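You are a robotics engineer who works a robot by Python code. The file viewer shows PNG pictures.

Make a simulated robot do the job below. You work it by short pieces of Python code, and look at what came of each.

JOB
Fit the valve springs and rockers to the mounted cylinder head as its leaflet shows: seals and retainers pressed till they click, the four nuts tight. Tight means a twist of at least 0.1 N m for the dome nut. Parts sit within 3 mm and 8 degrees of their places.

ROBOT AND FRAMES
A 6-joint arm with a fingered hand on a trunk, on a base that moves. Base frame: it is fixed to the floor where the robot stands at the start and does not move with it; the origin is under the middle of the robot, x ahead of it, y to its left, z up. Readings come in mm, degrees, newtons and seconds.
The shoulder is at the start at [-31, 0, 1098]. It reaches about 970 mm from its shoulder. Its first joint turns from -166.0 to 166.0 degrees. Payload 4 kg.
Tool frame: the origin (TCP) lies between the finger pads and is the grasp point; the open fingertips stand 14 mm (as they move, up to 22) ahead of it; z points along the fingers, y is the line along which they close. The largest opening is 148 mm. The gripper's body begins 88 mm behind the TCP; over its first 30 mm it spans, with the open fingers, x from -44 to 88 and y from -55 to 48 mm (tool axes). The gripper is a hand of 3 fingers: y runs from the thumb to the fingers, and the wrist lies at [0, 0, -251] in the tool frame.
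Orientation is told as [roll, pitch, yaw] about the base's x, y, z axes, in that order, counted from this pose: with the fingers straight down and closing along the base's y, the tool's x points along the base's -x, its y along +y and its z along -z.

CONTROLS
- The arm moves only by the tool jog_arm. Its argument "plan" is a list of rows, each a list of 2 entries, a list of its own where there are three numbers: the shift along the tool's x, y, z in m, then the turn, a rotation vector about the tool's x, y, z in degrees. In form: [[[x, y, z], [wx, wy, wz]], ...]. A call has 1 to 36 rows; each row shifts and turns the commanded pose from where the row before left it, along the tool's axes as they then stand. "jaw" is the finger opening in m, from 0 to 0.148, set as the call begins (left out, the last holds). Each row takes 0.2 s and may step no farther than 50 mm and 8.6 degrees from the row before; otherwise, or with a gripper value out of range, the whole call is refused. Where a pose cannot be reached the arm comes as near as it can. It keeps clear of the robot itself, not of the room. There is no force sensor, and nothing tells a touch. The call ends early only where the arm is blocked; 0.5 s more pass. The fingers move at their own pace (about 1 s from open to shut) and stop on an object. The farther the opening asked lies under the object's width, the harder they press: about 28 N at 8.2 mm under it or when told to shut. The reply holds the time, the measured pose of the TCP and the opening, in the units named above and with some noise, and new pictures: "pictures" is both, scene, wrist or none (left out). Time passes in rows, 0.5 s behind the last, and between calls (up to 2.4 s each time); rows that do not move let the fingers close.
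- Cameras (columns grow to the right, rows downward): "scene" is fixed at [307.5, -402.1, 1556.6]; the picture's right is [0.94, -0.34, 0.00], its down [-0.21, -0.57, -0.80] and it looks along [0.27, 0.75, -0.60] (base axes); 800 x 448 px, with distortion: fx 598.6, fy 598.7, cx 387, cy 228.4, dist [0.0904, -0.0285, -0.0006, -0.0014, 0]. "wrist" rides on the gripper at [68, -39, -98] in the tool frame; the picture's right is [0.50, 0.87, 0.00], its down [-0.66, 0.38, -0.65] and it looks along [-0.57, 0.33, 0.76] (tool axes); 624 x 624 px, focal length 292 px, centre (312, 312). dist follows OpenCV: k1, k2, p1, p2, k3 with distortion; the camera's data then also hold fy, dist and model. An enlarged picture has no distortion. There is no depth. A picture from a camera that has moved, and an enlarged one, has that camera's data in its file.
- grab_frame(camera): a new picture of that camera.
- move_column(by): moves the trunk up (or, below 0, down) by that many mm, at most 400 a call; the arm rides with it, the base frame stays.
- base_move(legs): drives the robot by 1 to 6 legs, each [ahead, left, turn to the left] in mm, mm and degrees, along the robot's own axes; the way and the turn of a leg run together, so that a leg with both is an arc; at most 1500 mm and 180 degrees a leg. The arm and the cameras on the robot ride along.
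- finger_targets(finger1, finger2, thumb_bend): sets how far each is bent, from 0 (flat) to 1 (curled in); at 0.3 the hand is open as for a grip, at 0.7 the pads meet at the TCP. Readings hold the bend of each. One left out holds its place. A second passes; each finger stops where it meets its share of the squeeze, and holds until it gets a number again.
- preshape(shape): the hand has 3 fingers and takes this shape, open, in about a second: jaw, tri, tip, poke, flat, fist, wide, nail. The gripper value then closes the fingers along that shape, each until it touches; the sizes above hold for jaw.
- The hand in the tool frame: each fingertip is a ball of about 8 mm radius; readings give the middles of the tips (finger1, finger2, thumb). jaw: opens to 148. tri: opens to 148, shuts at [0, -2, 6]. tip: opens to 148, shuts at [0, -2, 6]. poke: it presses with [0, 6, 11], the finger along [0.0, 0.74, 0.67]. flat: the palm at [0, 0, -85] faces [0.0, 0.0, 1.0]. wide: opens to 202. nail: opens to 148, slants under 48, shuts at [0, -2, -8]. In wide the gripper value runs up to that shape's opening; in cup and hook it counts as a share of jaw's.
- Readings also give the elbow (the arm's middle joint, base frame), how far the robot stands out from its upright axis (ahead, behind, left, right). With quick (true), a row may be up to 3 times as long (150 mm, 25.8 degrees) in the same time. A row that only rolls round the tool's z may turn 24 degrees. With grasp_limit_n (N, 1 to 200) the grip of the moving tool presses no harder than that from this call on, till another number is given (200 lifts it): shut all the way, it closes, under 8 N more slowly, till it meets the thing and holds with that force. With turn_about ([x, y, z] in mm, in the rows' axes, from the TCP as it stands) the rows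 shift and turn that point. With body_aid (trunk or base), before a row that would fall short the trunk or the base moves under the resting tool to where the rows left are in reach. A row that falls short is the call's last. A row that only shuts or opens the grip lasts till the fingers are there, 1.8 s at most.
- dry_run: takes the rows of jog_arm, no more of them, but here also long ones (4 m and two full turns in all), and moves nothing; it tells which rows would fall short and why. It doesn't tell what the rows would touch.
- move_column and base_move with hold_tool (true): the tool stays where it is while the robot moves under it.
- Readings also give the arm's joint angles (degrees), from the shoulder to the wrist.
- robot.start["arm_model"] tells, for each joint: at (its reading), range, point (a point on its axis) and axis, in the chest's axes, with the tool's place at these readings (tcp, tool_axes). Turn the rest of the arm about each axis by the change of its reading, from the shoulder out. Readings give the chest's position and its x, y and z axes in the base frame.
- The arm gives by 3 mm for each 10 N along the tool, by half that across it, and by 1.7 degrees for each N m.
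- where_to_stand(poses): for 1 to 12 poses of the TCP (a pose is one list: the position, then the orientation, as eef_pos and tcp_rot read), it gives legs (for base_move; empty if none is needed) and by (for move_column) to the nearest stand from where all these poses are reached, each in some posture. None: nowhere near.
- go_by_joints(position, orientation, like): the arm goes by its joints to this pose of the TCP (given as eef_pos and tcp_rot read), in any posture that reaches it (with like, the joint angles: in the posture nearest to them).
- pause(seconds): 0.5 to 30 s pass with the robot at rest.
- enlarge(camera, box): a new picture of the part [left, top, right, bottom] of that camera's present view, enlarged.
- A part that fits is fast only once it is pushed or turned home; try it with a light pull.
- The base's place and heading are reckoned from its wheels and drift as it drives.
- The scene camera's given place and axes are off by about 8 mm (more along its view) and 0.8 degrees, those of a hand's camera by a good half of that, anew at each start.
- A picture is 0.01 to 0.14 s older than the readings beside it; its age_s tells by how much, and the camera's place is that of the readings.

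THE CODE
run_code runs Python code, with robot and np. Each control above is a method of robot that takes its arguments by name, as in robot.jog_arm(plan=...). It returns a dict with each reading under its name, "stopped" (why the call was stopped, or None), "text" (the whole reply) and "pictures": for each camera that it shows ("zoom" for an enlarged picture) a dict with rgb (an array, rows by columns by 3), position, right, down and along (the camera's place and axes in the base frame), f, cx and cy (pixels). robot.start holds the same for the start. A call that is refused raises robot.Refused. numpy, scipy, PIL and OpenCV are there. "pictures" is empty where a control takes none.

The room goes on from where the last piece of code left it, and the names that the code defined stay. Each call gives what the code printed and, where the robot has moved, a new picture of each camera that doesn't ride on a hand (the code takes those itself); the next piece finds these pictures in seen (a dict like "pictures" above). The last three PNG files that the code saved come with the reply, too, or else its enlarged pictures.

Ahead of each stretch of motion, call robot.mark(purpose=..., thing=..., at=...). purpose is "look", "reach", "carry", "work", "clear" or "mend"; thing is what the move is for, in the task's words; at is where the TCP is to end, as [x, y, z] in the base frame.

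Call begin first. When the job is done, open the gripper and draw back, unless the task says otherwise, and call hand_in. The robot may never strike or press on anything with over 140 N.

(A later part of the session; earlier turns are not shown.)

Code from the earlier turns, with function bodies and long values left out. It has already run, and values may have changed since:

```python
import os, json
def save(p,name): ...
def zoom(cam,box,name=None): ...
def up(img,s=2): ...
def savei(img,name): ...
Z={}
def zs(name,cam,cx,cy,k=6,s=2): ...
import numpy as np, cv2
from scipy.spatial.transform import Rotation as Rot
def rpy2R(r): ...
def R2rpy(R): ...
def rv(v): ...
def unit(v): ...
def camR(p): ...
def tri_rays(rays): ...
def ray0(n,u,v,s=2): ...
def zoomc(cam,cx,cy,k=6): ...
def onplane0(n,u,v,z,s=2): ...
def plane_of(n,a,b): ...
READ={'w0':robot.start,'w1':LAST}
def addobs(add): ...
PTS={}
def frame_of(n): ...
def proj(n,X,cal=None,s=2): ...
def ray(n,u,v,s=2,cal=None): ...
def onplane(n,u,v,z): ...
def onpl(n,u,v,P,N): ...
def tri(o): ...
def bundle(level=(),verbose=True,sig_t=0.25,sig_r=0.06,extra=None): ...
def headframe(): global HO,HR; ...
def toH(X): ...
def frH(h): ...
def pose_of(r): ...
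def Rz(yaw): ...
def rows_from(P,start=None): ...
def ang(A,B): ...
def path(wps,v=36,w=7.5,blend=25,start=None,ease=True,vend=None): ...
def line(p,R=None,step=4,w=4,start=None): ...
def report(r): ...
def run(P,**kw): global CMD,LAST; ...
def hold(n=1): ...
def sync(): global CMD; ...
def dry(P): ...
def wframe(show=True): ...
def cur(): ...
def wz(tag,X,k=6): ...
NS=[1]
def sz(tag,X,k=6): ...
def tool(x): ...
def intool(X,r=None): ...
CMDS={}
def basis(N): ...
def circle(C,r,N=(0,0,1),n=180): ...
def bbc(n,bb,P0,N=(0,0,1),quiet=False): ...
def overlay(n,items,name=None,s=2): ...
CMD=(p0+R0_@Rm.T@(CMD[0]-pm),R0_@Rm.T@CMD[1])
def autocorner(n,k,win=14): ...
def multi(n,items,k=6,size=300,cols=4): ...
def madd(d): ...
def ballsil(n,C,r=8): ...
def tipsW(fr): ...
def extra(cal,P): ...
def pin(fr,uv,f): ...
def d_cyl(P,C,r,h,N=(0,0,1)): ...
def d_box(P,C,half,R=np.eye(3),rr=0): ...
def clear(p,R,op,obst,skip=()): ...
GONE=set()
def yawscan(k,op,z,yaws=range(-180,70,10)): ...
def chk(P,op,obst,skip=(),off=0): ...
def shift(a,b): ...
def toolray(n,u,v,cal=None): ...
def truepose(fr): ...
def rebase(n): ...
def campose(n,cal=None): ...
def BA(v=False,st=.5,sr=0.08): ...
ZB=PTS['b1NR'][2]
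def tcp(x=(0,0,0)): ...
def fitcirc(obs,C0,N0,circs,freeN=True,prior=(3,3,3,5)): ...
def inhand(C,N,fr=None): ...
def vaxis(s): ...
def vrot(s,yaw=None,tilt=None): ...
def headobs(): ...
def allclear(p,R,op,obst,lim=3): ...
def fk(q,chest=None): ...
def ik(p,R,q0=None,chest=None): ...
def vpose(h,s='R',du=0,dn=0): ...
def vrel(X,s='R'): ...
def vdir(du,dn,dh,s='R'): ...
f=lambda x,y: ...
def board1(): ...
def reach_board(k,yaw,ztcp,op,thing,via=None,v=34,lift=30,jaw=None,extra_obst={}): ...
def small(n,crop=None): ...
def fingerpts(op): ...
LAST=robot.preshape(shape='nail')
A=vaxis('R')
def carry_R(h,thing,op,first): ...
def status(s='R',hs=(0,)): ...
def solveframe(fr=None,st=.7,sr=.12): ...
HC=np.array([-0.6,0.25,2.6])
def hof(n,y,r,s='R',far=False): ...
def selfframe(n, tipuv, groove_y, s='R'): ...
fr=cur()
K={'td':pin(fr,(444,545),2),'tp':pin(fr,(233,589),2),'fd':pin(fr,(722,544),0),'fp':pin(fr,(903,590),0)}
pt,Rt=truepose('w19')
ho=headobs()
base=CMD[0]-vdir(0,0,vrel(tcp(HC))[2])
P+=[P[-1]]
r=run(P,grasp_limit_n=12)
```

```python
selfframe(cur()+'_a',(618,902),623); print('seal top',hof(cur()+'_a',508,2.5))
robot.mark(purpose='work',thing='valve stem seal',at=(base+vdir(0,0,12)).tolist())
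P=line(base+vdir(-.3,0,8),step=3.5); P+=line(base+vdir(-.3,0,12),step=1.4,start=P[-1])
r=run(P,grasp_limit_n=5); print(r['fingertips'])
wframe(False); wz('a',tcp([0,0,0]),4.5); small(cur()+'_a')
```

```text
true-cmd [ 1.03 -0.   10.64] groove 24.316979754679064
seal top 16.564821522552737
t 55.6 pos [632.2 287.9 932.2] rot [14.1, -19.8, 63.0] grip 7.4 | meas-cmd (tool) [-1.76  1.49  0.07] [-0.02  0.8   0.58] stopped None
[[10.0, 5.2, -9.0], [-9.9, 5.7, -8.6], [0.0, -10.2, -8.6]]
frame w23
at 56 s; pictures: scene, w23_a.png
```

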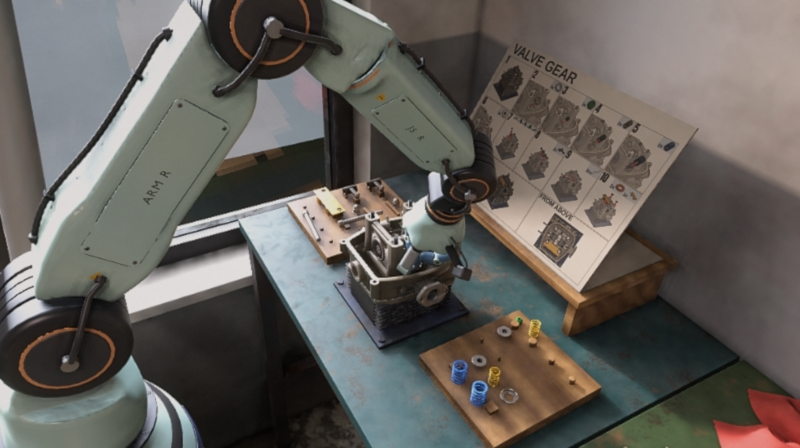

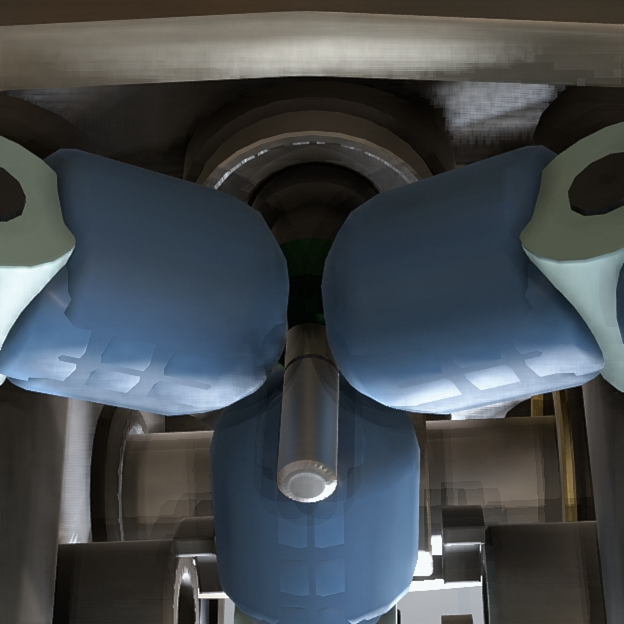

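```python
D={'w16':((603,735),436,683),'w17':((602,985),710,616),'w18':((606,961),681,566),'w19':((616,922),643,528),'w20':((602,1018),749,635),'w21':((616,958),700,624),'w22':((618,902),623,508),'w23':((614,972),708,646)}
for fr,(tip,gy,ty) in D.items():
    n=fr+'_a'; p=Z[n]; full=lambda y:(y/2-p['cy'])/p['f']*292.2+312
    selfframe(n,tip,gy); pt,Rt=truepose(fr)
    print('   ',fr,'cmd h %.2f true h %.2f'%(vrel(CMDS[fr][0])[2]-2.6,vrel(pt)[2]-2.6),'seal top %.2f'%hof(n,ty,2.5),'top edge in full frame %.2f'%full(ty),'read h %.2f'%(vrel(READ[fr]['eef_pos'])[2]-2.6),READ[fr]['joint angles'])
```

```text
true-cmd [-0.41  0.    0.35] groove 23.807255427566147
    w16 cmd h 30.36 true h 30.71 seal top 38.27 top edge in full frame 306.02 read h 29.76 [-5.3, 21.9, 0.0, 105.7, 31.5, 49.7, -172.3]
true-cmd [ 0.28 -0.    2.33] groove 24.03918533978025
    w17 cmd h 8.36 true h 10.69 seal top 17.52 top edge in full frame 304.66 read h 8.49 [-6.4, 23.8, 0.0, 106.2, 32.7, 47.2, -173.1]
true-cmd [ 0.39 -0.    4.59] groove 24.081000441231954
    w18 cmd h 4.36 true h 8.95 seal top 16.22 top edge in full frame 305.31 read h 7.45 [-6.5, 23.9, 0.0, 106.4, 32.8, 46.8, -173.1]
true-cmd [ 0.7  -0.    7.33] groove 24.20117103066463
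    w19 cmd h 1.36 true h 8.69 seal top 16.38 top edge in full frame 305.93 read h 6.97 [-6.7, 24.2, 0.0, 105.9, 32.3, 47.1, -172.2]
true-cmd [ 0.35  0.   -0.01] groove 24.505923405615583
    w20 cmd h 10.36 true h 10.35 seal top 16.61 top edge in full frame 303.78 read h 9.04 [-6.5, 23.9, 0.0, 106.0, 32.2, 47.4, -172.2]
true-cmd [ 0.79 -0.    1.34] groove 24.56440299027779
    w21 cmd h 12.36 true h 13.70 seal top 19.16 top edge in full frame 302.55 read h 12.10 [-6.3, 23.7, 0.0, 105.9, 32.0, 47.8, -172.1]
true-cmd [ 1.03 -0.   10.64] groove 24.316979754679064
    w22 cmd h -2.50 true h 8.14 seal top 16.56 top edge in full frame 307.07 read h 7.06 [-6.7, 24.2, 0.0, 106.0, 32.5, 46.9, -172.4]
true-cmd [ 1.04 -0.    1.65] groove 24.16257574621185
    w23 cmd h 12.00 true h 13.65 seal top 19.76 top edge in full frame 303.55 read h 11.93 [-6.3, 23.6, 0.0, 105.9, 32.0, 47.8, -172.1]
at 56 s; pictures: none, as the robot has not moved
```

```python
def probe(s='R',keep=False):
    p=zs('tmp','wrist',296,312,5.5,1); os.remove('tmp.png'); im=np.asarray(p['rgb']).astype(float); full=lambda y:(y-p['cy'])/p['f']*292.2+312
    # stem column: brightest grey run under the seal
    best=None
    col=im[:,:,:]; rb=col[:,:,0]-col[:,:,2]
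    band=(rb[400:440,250:380]>-12).mean(0); xs=np.where(band>.6)[0]; x=int(250+xs.mean()) if len(xs) else 312
    c=im[:,x-4:x+5].mean(1); green=(c[:,1]-np.maximum(c[:,0],c[:,2])>4)
    ys=np.where(green[150:420])[0]; top=150+ys.max()+1
    lum=c.mean(1); seg=lum[top+6:top+110]; d=seg-cv2.blur(seg[:,None],(1,15))[:,0]; gy=top+6+d.argmin()+.5
    blue=(c[:,2]-c[:,0]>30)&(c[:,2]>c[:,0]*1.5); ys=np.where(blue[int(gy)+110:])[0]; end=int(gy)+110+ys[0]
    return full(top),full(gy),full(end)
def show(tag=''):
    t,g_,e=probe(); print('   %s cmd h %.2f read h %.2f | seal top px %.2f groove %.2f tip end %.2f | seal top %.2f'%(tag,vrel(tcp(HC))[2],vrel(LAST['eef_pos'])[2]-2.6,t,g_,e,24.3-(g_-t)*0.62))
import io,contextlib
def quiet(f,*a,**k):
    with contextlib.redirect_stdout(io.StringIO()): return f(*a,**k)
show()
for h in [10,9,8,7,6,5,3.5]:
    quiet(run,line(base+vdir(-.3,0,h),step=3),grasp_limit_n=6); show()
savei(Z['tmp']['rgb'],'o.png')
```

```text
cmd h 12.00 read h 11.93 | seal top px 303.28 groove 311.18 tip end 343.62 | seal top 19.40
    cmd h 10.00 read h 10.11 | seal top px 304.00 groove 314.64 tip end 347.80 | seal top 17.71
    cmd h 9.00 read h 10.22 | seal top px 303.28 groove 314.82 tip end 347.98 | seal top 17.14
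    cmd h 8.00 read h 10.13 | seal top px 303.64 groove 315.73 tip end 349.26 | seal top 16.81
    cmd h 7.00 read h 9.63 | seal top px 304.00 groove 316.63 tip end 350.53 | seal top 16.47
    cmd h 6.00 read h 8.76 | seal top px 303.64 groove 316.82 tip end 350.89 | seal top 16.13
    cmd h 5.00 read h 8.34 | seal top px 305.28 groove 318.45 tip end 352.53 | seal top 16.13
    cmd h 3.50 read h 7.04 | seal top px 306.73 groove 319.72 tip end 354.16 | seal top 16.24
at 59 s; pictures: scene, o.png
```

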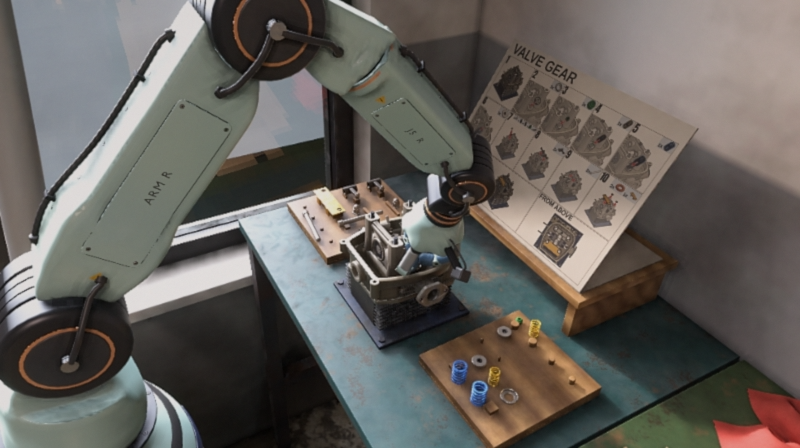

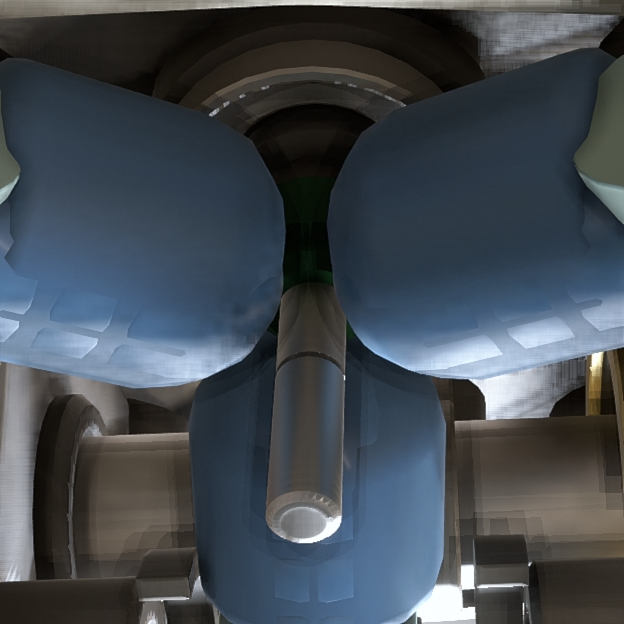

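```python
quiet(run,line(base+vdir(-.3,0,2.5),step=3)); show()
quiet(run,line(base+vdir(-.3,0,9.9),step=2.5),grasp_limit_n=4); show()
```

```text
cmd h 2.50 read h 7.04 | seal top px 306.91 groove 319.91 tip end 354.35 | seal top 16.24
    cmd h 9.90 read h 8.84 | seal top px 302.91 groove 315.73 tip end 349.44 | seal top 16.36
at 60 s; pictures: scene, 242_zoom.png, 244_zoom.png
```

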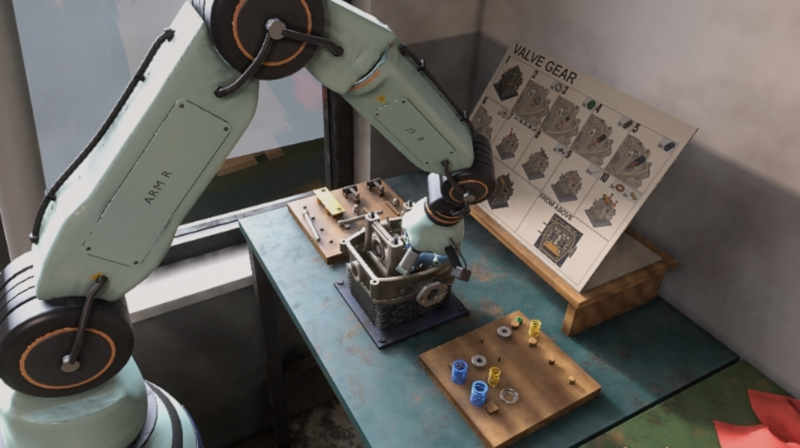

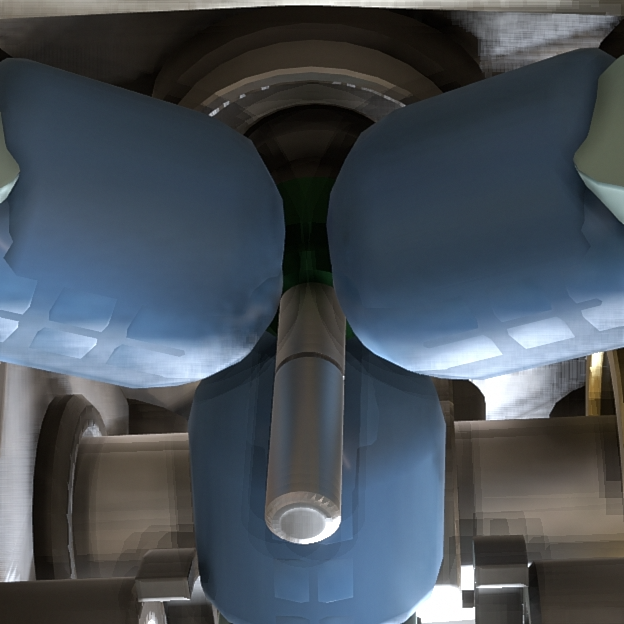

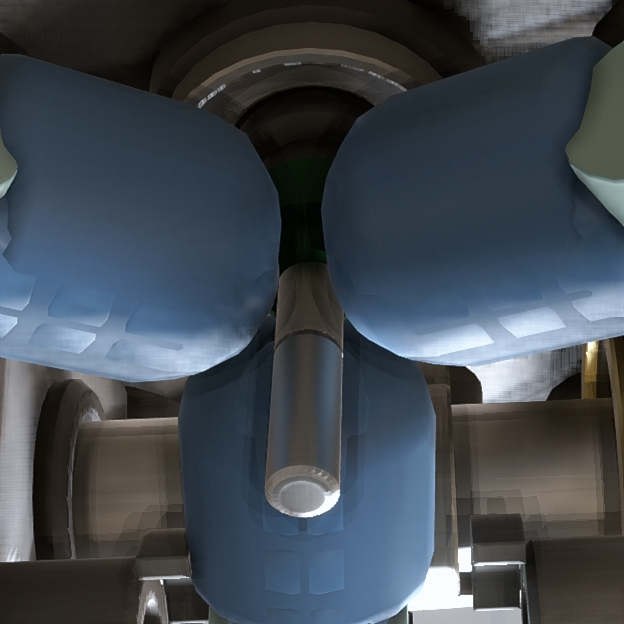

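```python
for h in [10.6,11.3,12.0,12.7]:
    quiet(run,line(base+vdir(-.3,0,h),step=3),grasp_limit_n=5); show()
    t,g_,e=probe()
    if 24.3-(g_-t)*0.62>17.5: break
savei(Z['tmp']['rgb'][::2,::2],'o.png')
```

```text
cmd h 10.60 read h 9.01 | seal top px 302.73 groove 315.73 tip end 349.44 | seal top 16.24
    cmd h 11.30 read h 11.70 | seal top px 287.47 groove 288.65 tip end 344.17 | seal top 23.57
at 61 s; pictures: scene, o.png
```

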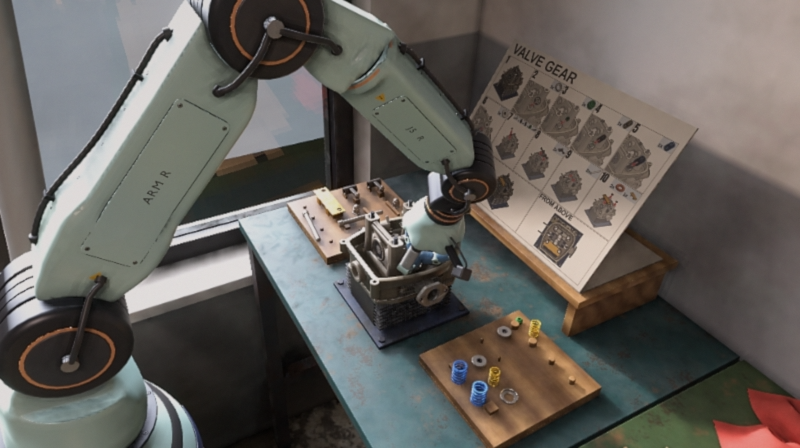

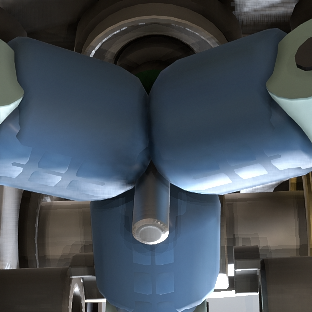

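```python
print(LAST['grip_width'],LAST['fingertips'])
robot.mark(purpose='clear',thing='valve stem seal',at=vpose(52).tolist())
P=line(base+vdir(-.3,0,14),step=1); P+=line(base+vdir(0,0,52),step=10,start=P[-1])
r=run(P,jaw=0.018); print(r['fingertips'])
wframe(False); wz('a',PTS['padR']+A*18,6)
```

```text
6.1 [[8.2, 3.1, -10.0], [-7.9, 3.1, -9.0], [-0.1, -9.0, -10.1]]
t 63.9 pos [634.8 268.5 967. ] rot [14.2, -20.9, 63.0] grip 17.7 | meas-cmd (tool) [1.22 0.27 0.28] [-0.12 -0.27  0.31] stopped None
[[13.9, 9.6, -7.7], [-15.1, 8.6, -7.2], [0.3, -17.2, -7.7]]
frame w24
at 64 s; pictures: scene, w24_a.png
```

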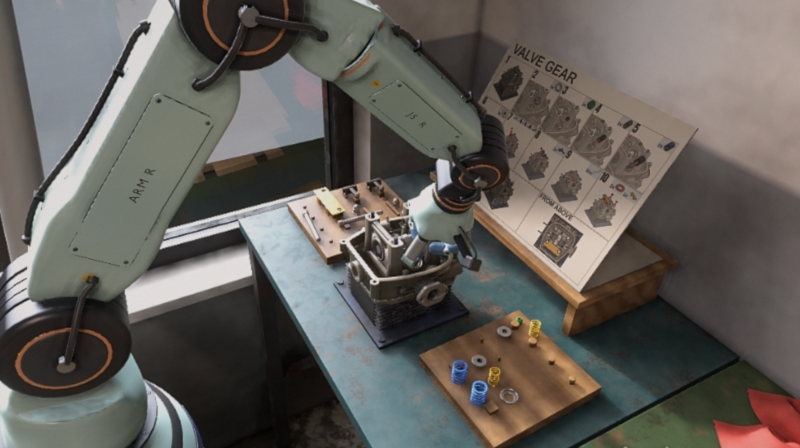

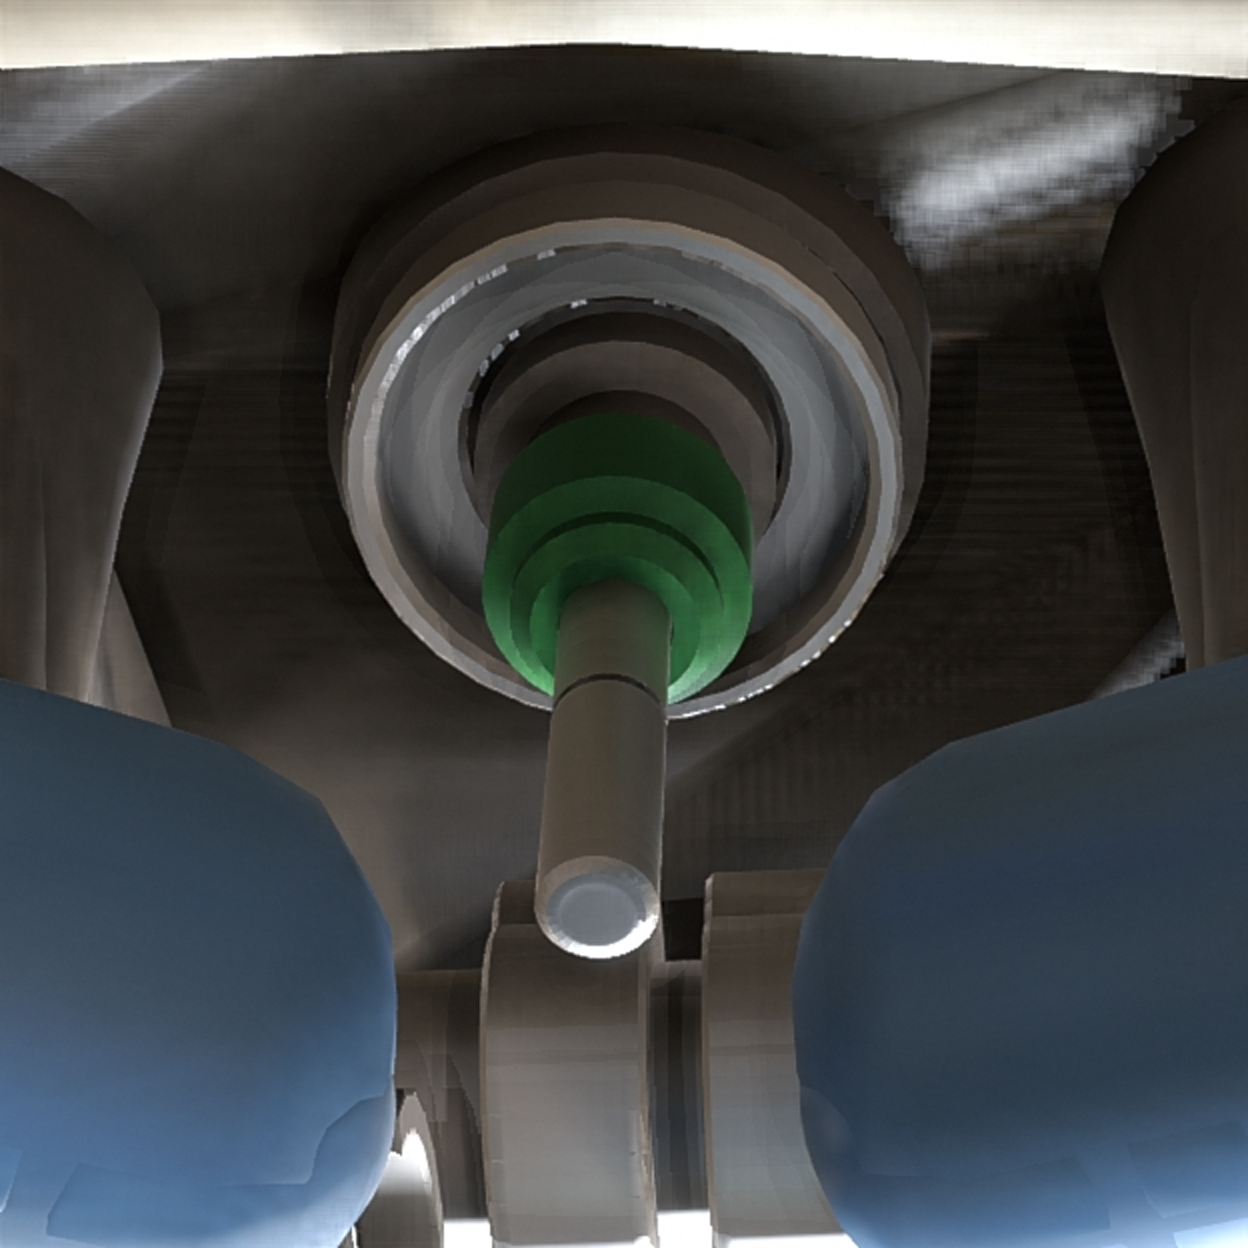

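```python
addobs({'w24_a':{'stemR':(598,913),'stepR':bbc('w24_a',(474,777,340,None),PTS['stepR'],A)}}); solveframe()
print('seal top',hof('w24_a',580,2.5),'groove',hof('w24_a',675,2.5),'bottom',hof('w24_a',414,6.14))
yawscan('yelB',26,ZB+12.5,range(20,65,6))
g=reach_board('yelB',38,ZB+12.5,26,'inner spring',via=[(CMD[0]+A*14+[8,-12,0],vrot('R',55,22)),(np.array([745,180,935.]),Rz(42))],lift=20,jaw=0.026)
wz('a',tcp([0,0,-5]),4); small(cur()+'_a')
```

```text
w24_a centre [633.06 292.09 921.96] dia 14.25 res [-0. -0. -0.]
w24 [-0.04 -0.    0.01 -0.31 -0.29 -0.73] res px [ 0. -0. -0.  0.]
seal top 16.6498722176621 groove 24.478066729334262 bottom 8.370580411471359
yelB [(20, -0.4, 'stand:f1.1'), (26, 3.8, 'stand:f1.1'), (32, 8.4, 'stand:f1.1'), (38, 7.3, 'peg3:f0.0'), (44, 5.9, 'peg3:f0.0'), (50, 4.6, 'peg3:f0.0'), (56, 3.6, 'peg3:f0.0'), (62, -1.7, 'stand:f2.1')]
rows 13 least clearance (7.3, 'peg3:f0.0', 12)
t 66.9 pos [798.9 160.9 831.4] rot [0.0, 0.2, 38.0] grip 25.5 | meas-cmd (tool) [2.15 0.66 0.71] [-0.   0.2  0. ] stopped None
[[18.2, 11.0, -8.3], [-18.4, 11.0, -8.1], [0.1, -20.4, -8.4]]
frame w25
at 67 s; pictures: scene, w25_a.png
```

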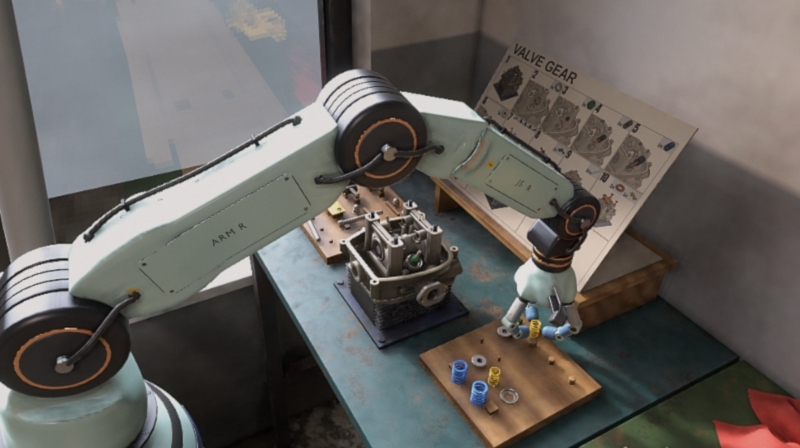

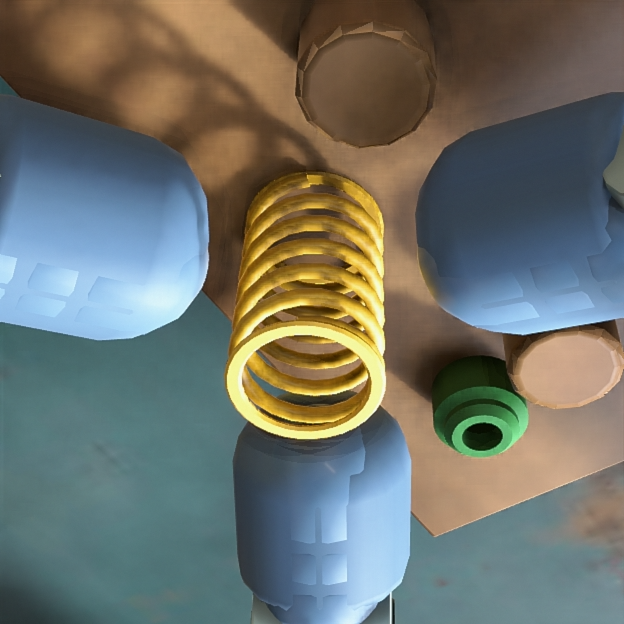

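```python
r=run(hold(1),jaw=0.0,grasp_limit_n=5); print(r['fingertips'])
assert r['grip_width']>10
GONE.add('yelB'); HC=np.array([0,0,12.5]); HN=np.array([0,0,-1.]); Rv=vrot('R',57.5)
carry_R(45,'inner spring',16,[(CMD[0]+[0,0,22],CMD[1]),(CMD[0]+[-35,12,68],Rz(44))])
wz('a',tcp([0,0,10]),4.5); multi('wrist',[(k,PTS[k]) for k in ['earNR','earFR','studNL','studFL']]); sz('v',tcp([0,0,10]),6); small('s%d_v'%NS[0])
```

```text
t 68.2 pos [798.9 161.  831.5] rot [0.0, 0.2, 38.0] grip 13.2 | meas-cmd (tool) [2.08 0.74 0.61] [-0.   0.2  0. ] stopped None
[[12.3, 6.8, -8.5], [-11.9, 7.0, -9.1], [-0.5, -13.1, -8.1]]
rows 11 least clearance (9.1, 'peg3:f0.0', 0)
t 70.7 pos [633.8 268.2 969.5] rot [14.1, -20.8, 63.3] grip 12.6 | meas-cmd (tool) [1.98 1.49 0.84] [-0.13 -0.1   0.05] stopped None
[[11.5, 5.0, -8.6], [-12.0, 7.1, -8.0], [-0.5, -13.1, -8.1]] [-3.7, 19.8, 0.0, 105.2, 31.2, 52.6, -172.6]
frame w26
s12_v
at 71 s; pictures: scene, w26_a.png, multi.png, s12_v.png
```

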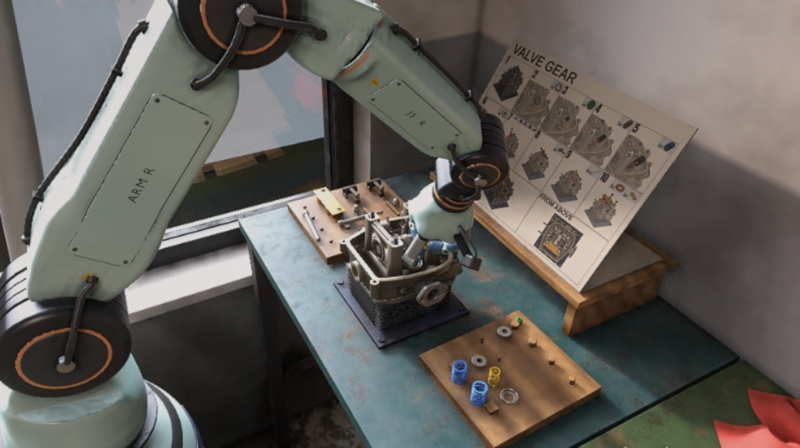

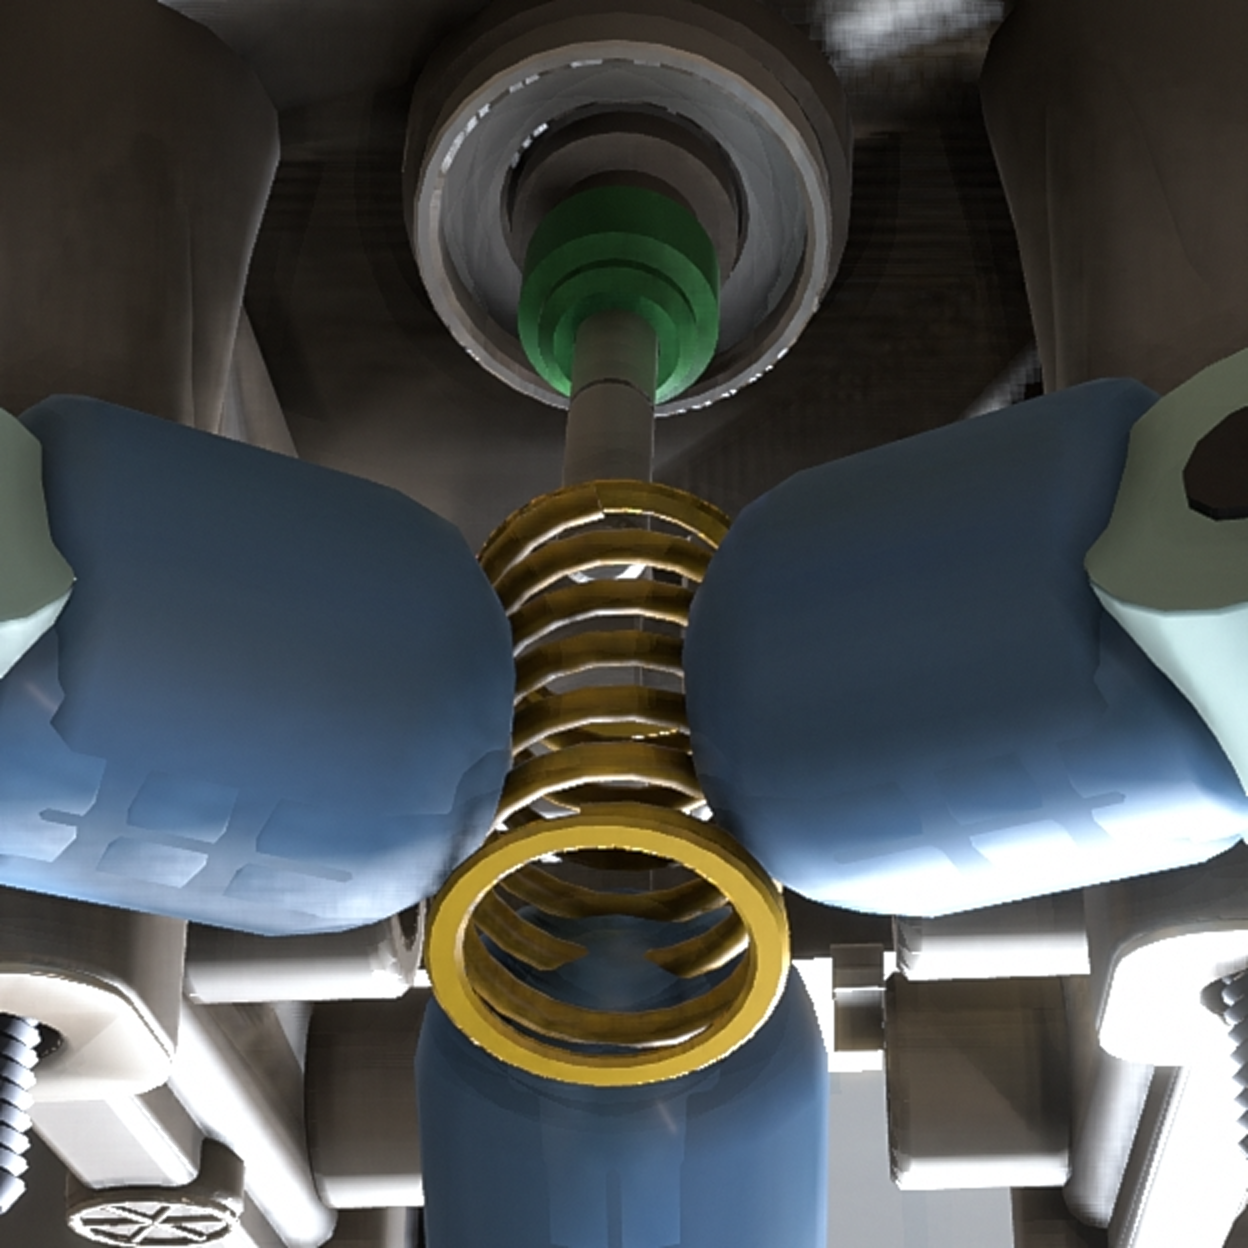

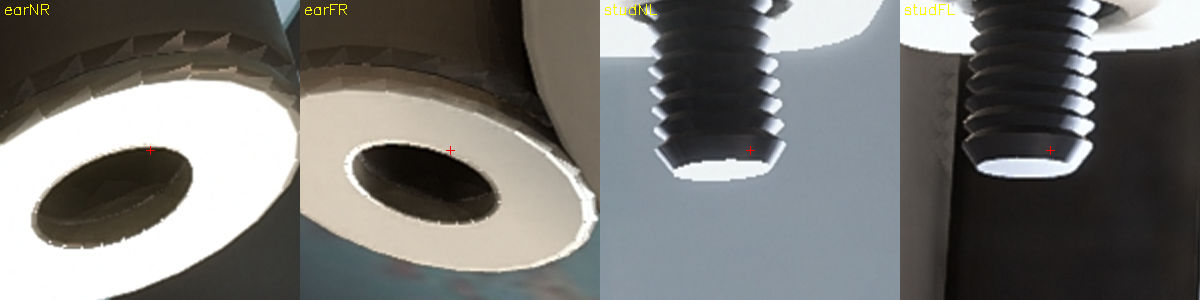

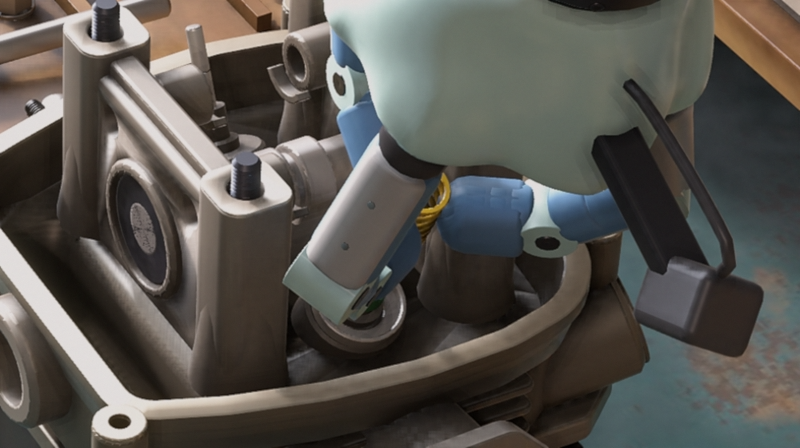

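```python
madd({'earNR':(112,197),'earFR':(423,183),'studNL':(718,170),'studFL':(1027,168)})
addobs({'w26_a':{'star':(156,1222)}}); solveframe()
YEL=[(7.9,0),(7.9,26.9),(6.33,26.9)]
pt,Rt=truepose(cur())
so=[('w26_a',0,(615,479)),('w26_a',0,(510,518)),('w26_a',0,(720,512)),('w26_a',1,(608,818)),('w26_a',1,(430,955)),('w26_a',1,(787,945)),('w26_a',1,(615,1085)),('w26_a',2,(608,846)),('w26_a',2,(464,955)),('w26_a',2,(751,945)),('w26_a',2,(615,1067))]
C,N=fitcirc(so,pt+Rt@HC,A,YEL,prior=(1,1,.4,3)); HC,HN=inhand(C,N); status('R',(0,26.9))
```

```text
w26 [ 0.16 -0.01  0.19 -0.82 -1.48 -1.44] res px [ 3.  0. -1.  1. -1. -1.  2. -2. -2.  3.]
res px [ 1. -0. -1.  0. -3. -2. -3.  1. -0. -1.  4.] sd [0.15 0.1  0.2  0.19 0.22]
in hand [-1.26  0.42 12.9 ] axis [ 0.03  0.   -1.  ] tilt 1.6
true-cmd [-1.36 -1.53 -0.54] [-0.12 -0.11 -0.19] stem [ 0.05  0.19 38.11]
 part at 0 [-1.05 -0.21 44.07]
 part at 26.9 [-1.45 -0.89 70.96]
at 71 s; pictures: none, as the robot has not moved
```

```python
def aligned(target,axis,gain=1.0,rot=True):
    """commanded pose that puts the held part's point HC on target with its axis HN along axis"""
    pt,Rt=truepose(cur()); pc,Rc=CMDS[cur()]; n=Rt@HN; c=np.cross(n,axis); Q=Rot.from_rotvec(unit(c)*np.arcsin(min(1,np.linalg.norm(c)))).as_matrix() if rot else np.eye(3)
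    Rn=Q@Rt; pn=target-Rn@HC
    return pn-(pt-pc)*gain, Q@Rc
def onaxis(h,s='R'): return PTS['pad'+s]+unit(PTS['stem'+s]-PTS['pad'+s])*h
a=aligned(onaxis(38),A,.7); b=aligned(onaxis(19.5),A,.7)
P=line(*a,step=4); P+=line(*b,step=6,start=P[-1])
r=run(P); print(r['fingertips'],r['joint angles'])
wframe(False); wz('a',tcp([0,0,8]),4.5); multi('wrist',[(k,PTS[k]) for k in ['earNR','earFR','studNR','studFR']])
```

```text
t 72.4 pos [632.9 279.7 948.7] rot [13.8, -19.2, 64.0] grip 12.7 | meas-cmd (tool) [ 0.71  2.38 -0.13] [-0.14 -0.07 -0.21] stopped None
[[11.5, 5.0, -8.6], [-12.8, 5.6, -8.9], [-0.5, -13.1, -8.1]] [-5.7, 22.1, 0.0, 105.0, 29.7, 50.2, -170.8]
frame w27
at 72 s; pictures: scene, w27_a.png, multi.png
```

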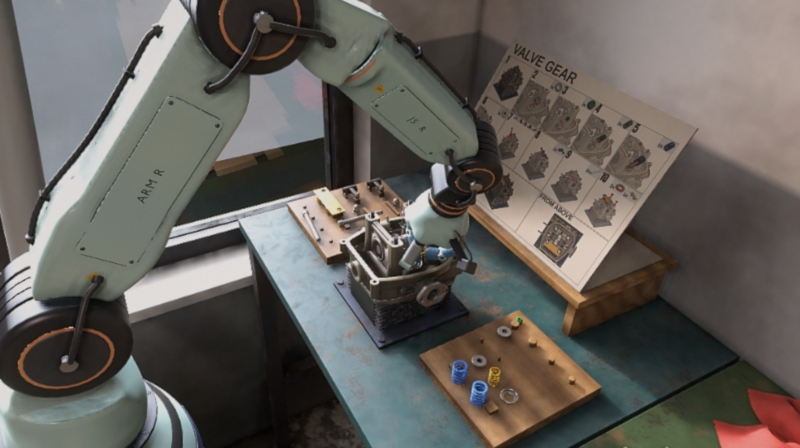

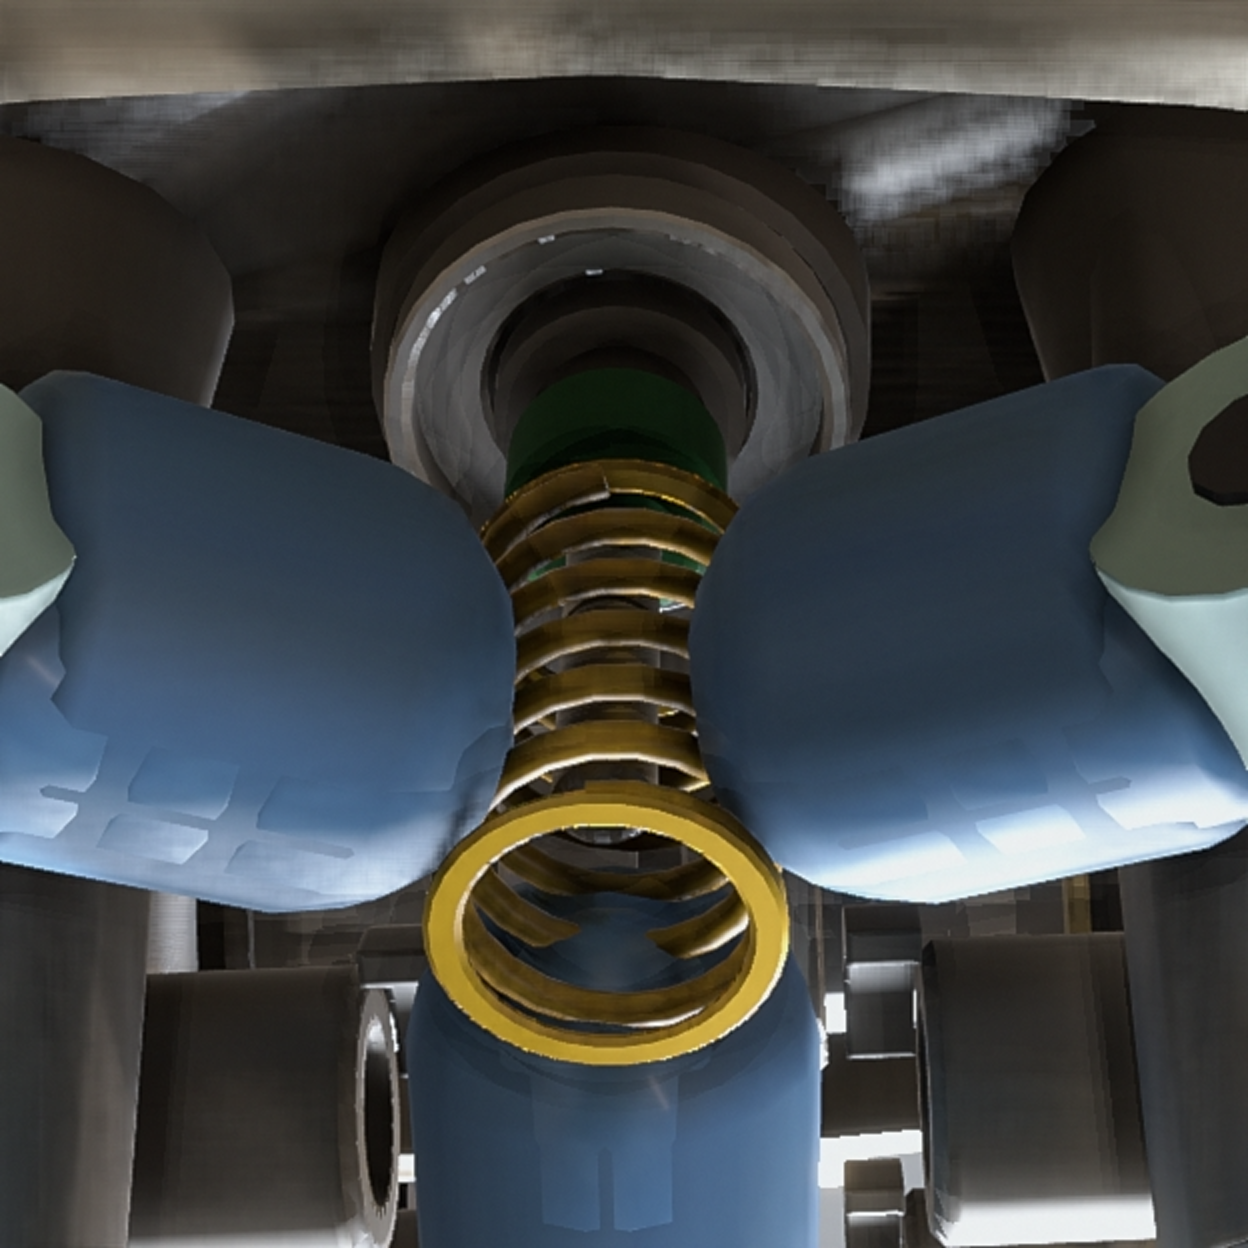

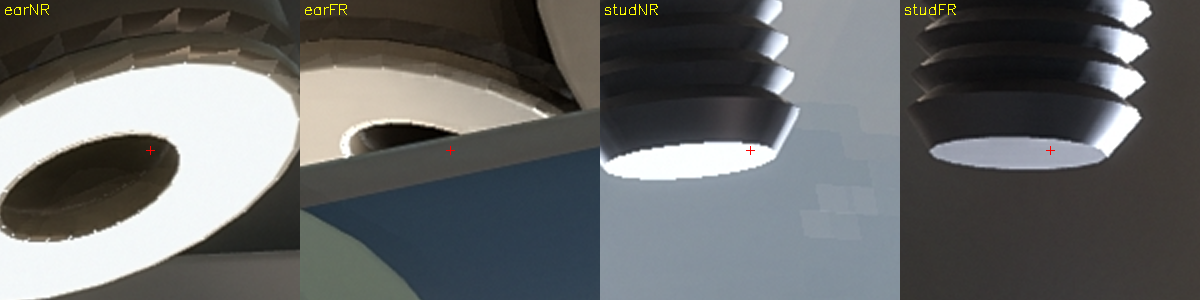

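```python
madd({'earNR':(89,187),'studNR':(688,161),'studFR':(1017,153)})
addobs({'w27_a':{'stepR':bbc('w27_a',(495,743,306,None),PTS['stepR'],A)}}); solveframe(); status('R',(0,26.9))
a=aligned(onaxis(16),A,1.0,False); b=aligned(onaxis(3.5),A,1.0,False)
P=line(*a,step=3); P+=line(*b,step=3,start=P[-1])
r=run(P); print(r['fingertips'])
wframe(False); wz('a',tcp([0,0,5]),4.5)
```

```text
w27_a centre [634.14 292.12 921.9 ] dia 13.95 res [ 0.  0. -0.]
w27 [ 0.09 -0.2   0.12 -1.32 -1.81 -0.02] res px [ 2.  1. -1. -0. -1. -1.  1.  1.]
true-cmd [-1.59 -1.33  0.75] [ 0.09 -0.13 -0.2 ] stem [ 0.05  0.19 38.11]
 part at 0 [-0.57 -0.18 20.62]
 part at 26.9 [-0.66 -0.13 47.52]
t 74.6 pos [632.6 285.8 932.6] rot [13.8, -19.0, 63.9] grip 12.9 | meas-cmd (tool) [ 1.91  1.59 -0.05] [-0.1   0.1  -0.07] stopped None
[[11.5, 5.0, -8.6], [-12.8, 5.6, -8.9], [-0.5, -13.1, -8.1]]
frame w28
at 75 s; pictures: scene, w28_a.png
```

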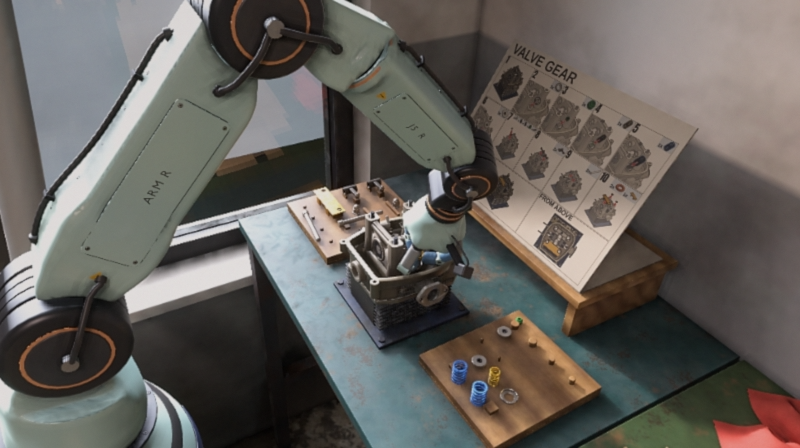

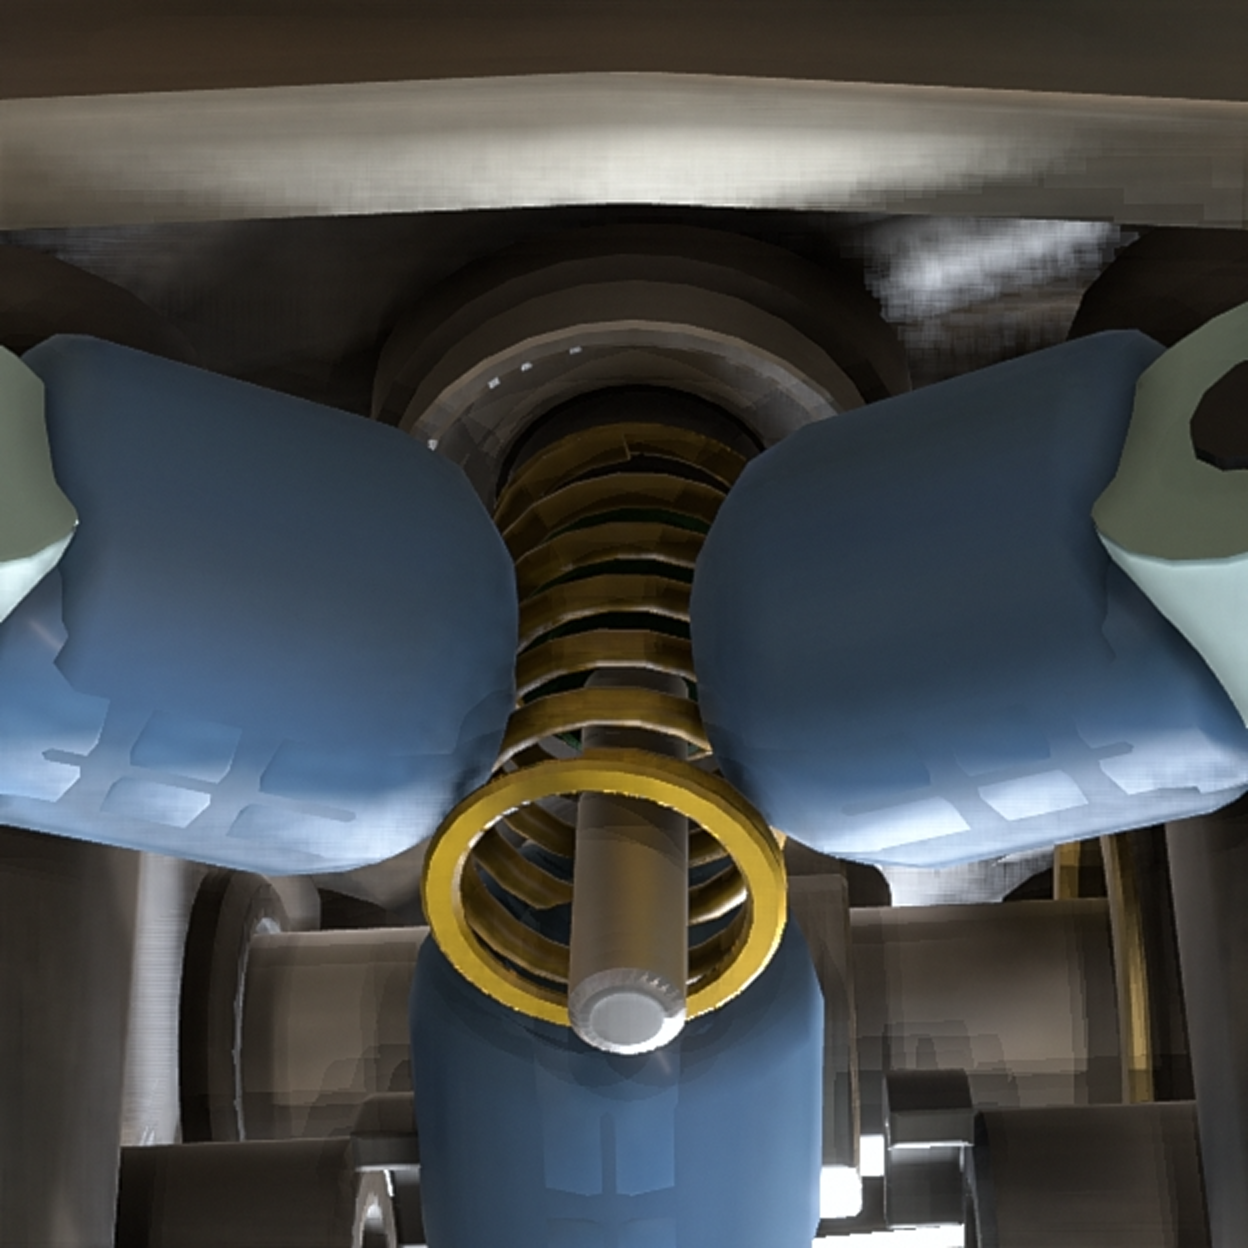

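```python
robot.mark(purpose='clear',thing='inner spring',at=(CMD[0]+A*42).tolist())
P=line(CMD[0]+vdir(-.5,0,-.6),step=3)+[]; P+=[P[-1]]; P+=line(P[-1][0]+A*43,step=10,start=P[-1])
r=run(P,jaw=0.026); print(r['fingertips'])
wframe(False); wz('a',PTS['padR']+A*20,5); small(cur()+'_a'); sz('v',PTS['padR']+A*20,6); small('s%d_v'%NS[0])
yawscan('blueA',32,ZB+16,range(25,50,4))
```

```text
t 77.0 pos [637.1 268.7 971.9] rot [13.8, -19.1, 63.9] grip 25.8 | meas-cmd (tool) [ 0.17 -0.18 -0.75] [-0.1   0.   -0.09] stopped None
[[18.1, 10.2, -7.3], [-18.4, 9.8, -8.1], [-0.1, -20.3, -7.5]]
frame w29
s13_v
blueA [(25, 1.5, 'yelA:f1.0'), (29, 4.2, 'yelA:f1.0'), (33, 6.8, 'yelA:f1.0'), (37, 7.2, 'blueB:f1.0'), (41, 4.5, 'blueB:f1.0'), (45, 1.6, 'blueB:f1.0'), (49, -1.4, 'blueB:f1.0')]
at 77 s; pictures: scene, w29_a.png, s13_v.png
```

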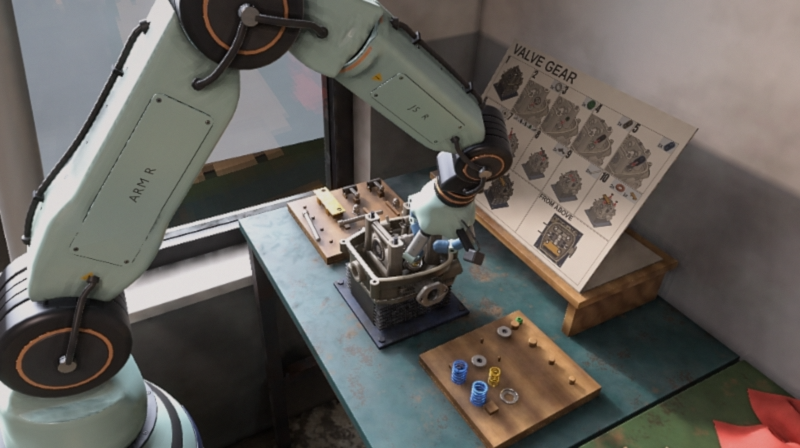

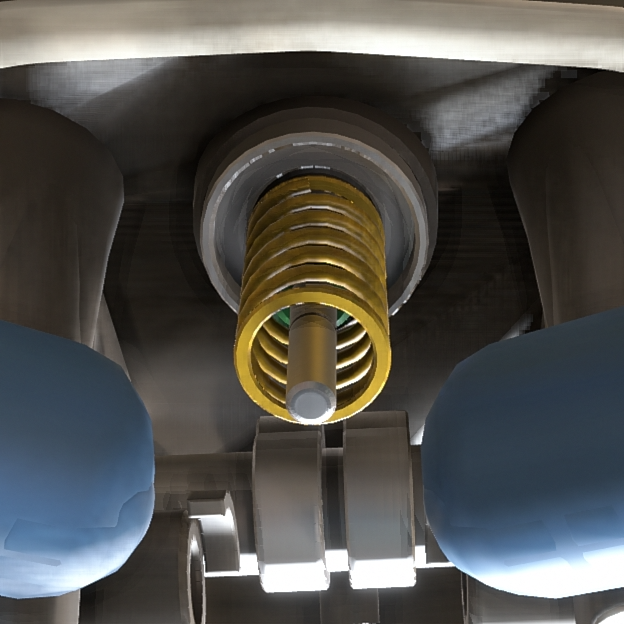

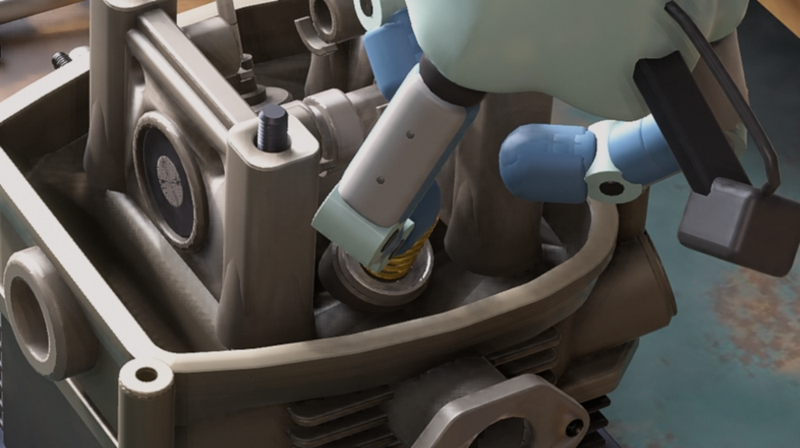

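```python
g=reach_board('blueA',35,ZB+17,32,'outer spring',via=[(CMD[0]+A*10+[3,-16,0],vrot('R',55,22)),(np.array([648,150,945.]),Rz(42))],lift=20,jaw=0.032)
wz('a',tcp([0,0,0]),4); small(cur()+'_a')
```

```text
rows 13 least clearance (8.1, 'yelA:f1.0', 12)
t 80.1 pos [649.8  73.4 838.2] rot [0.1, 0.1, 35.1] grip 30.6 | meas-cmd (tool) [ 0.91  1.31 -1.59] [-0.1  0.1 -0.1] stopped None
[[21.4, 12.1, -8.2], [-20.8, 12.3, -8.6], [0.2, -23.8, -7.8]]
frame w30
at 80 s; pictures: scene, w30_a.png
```

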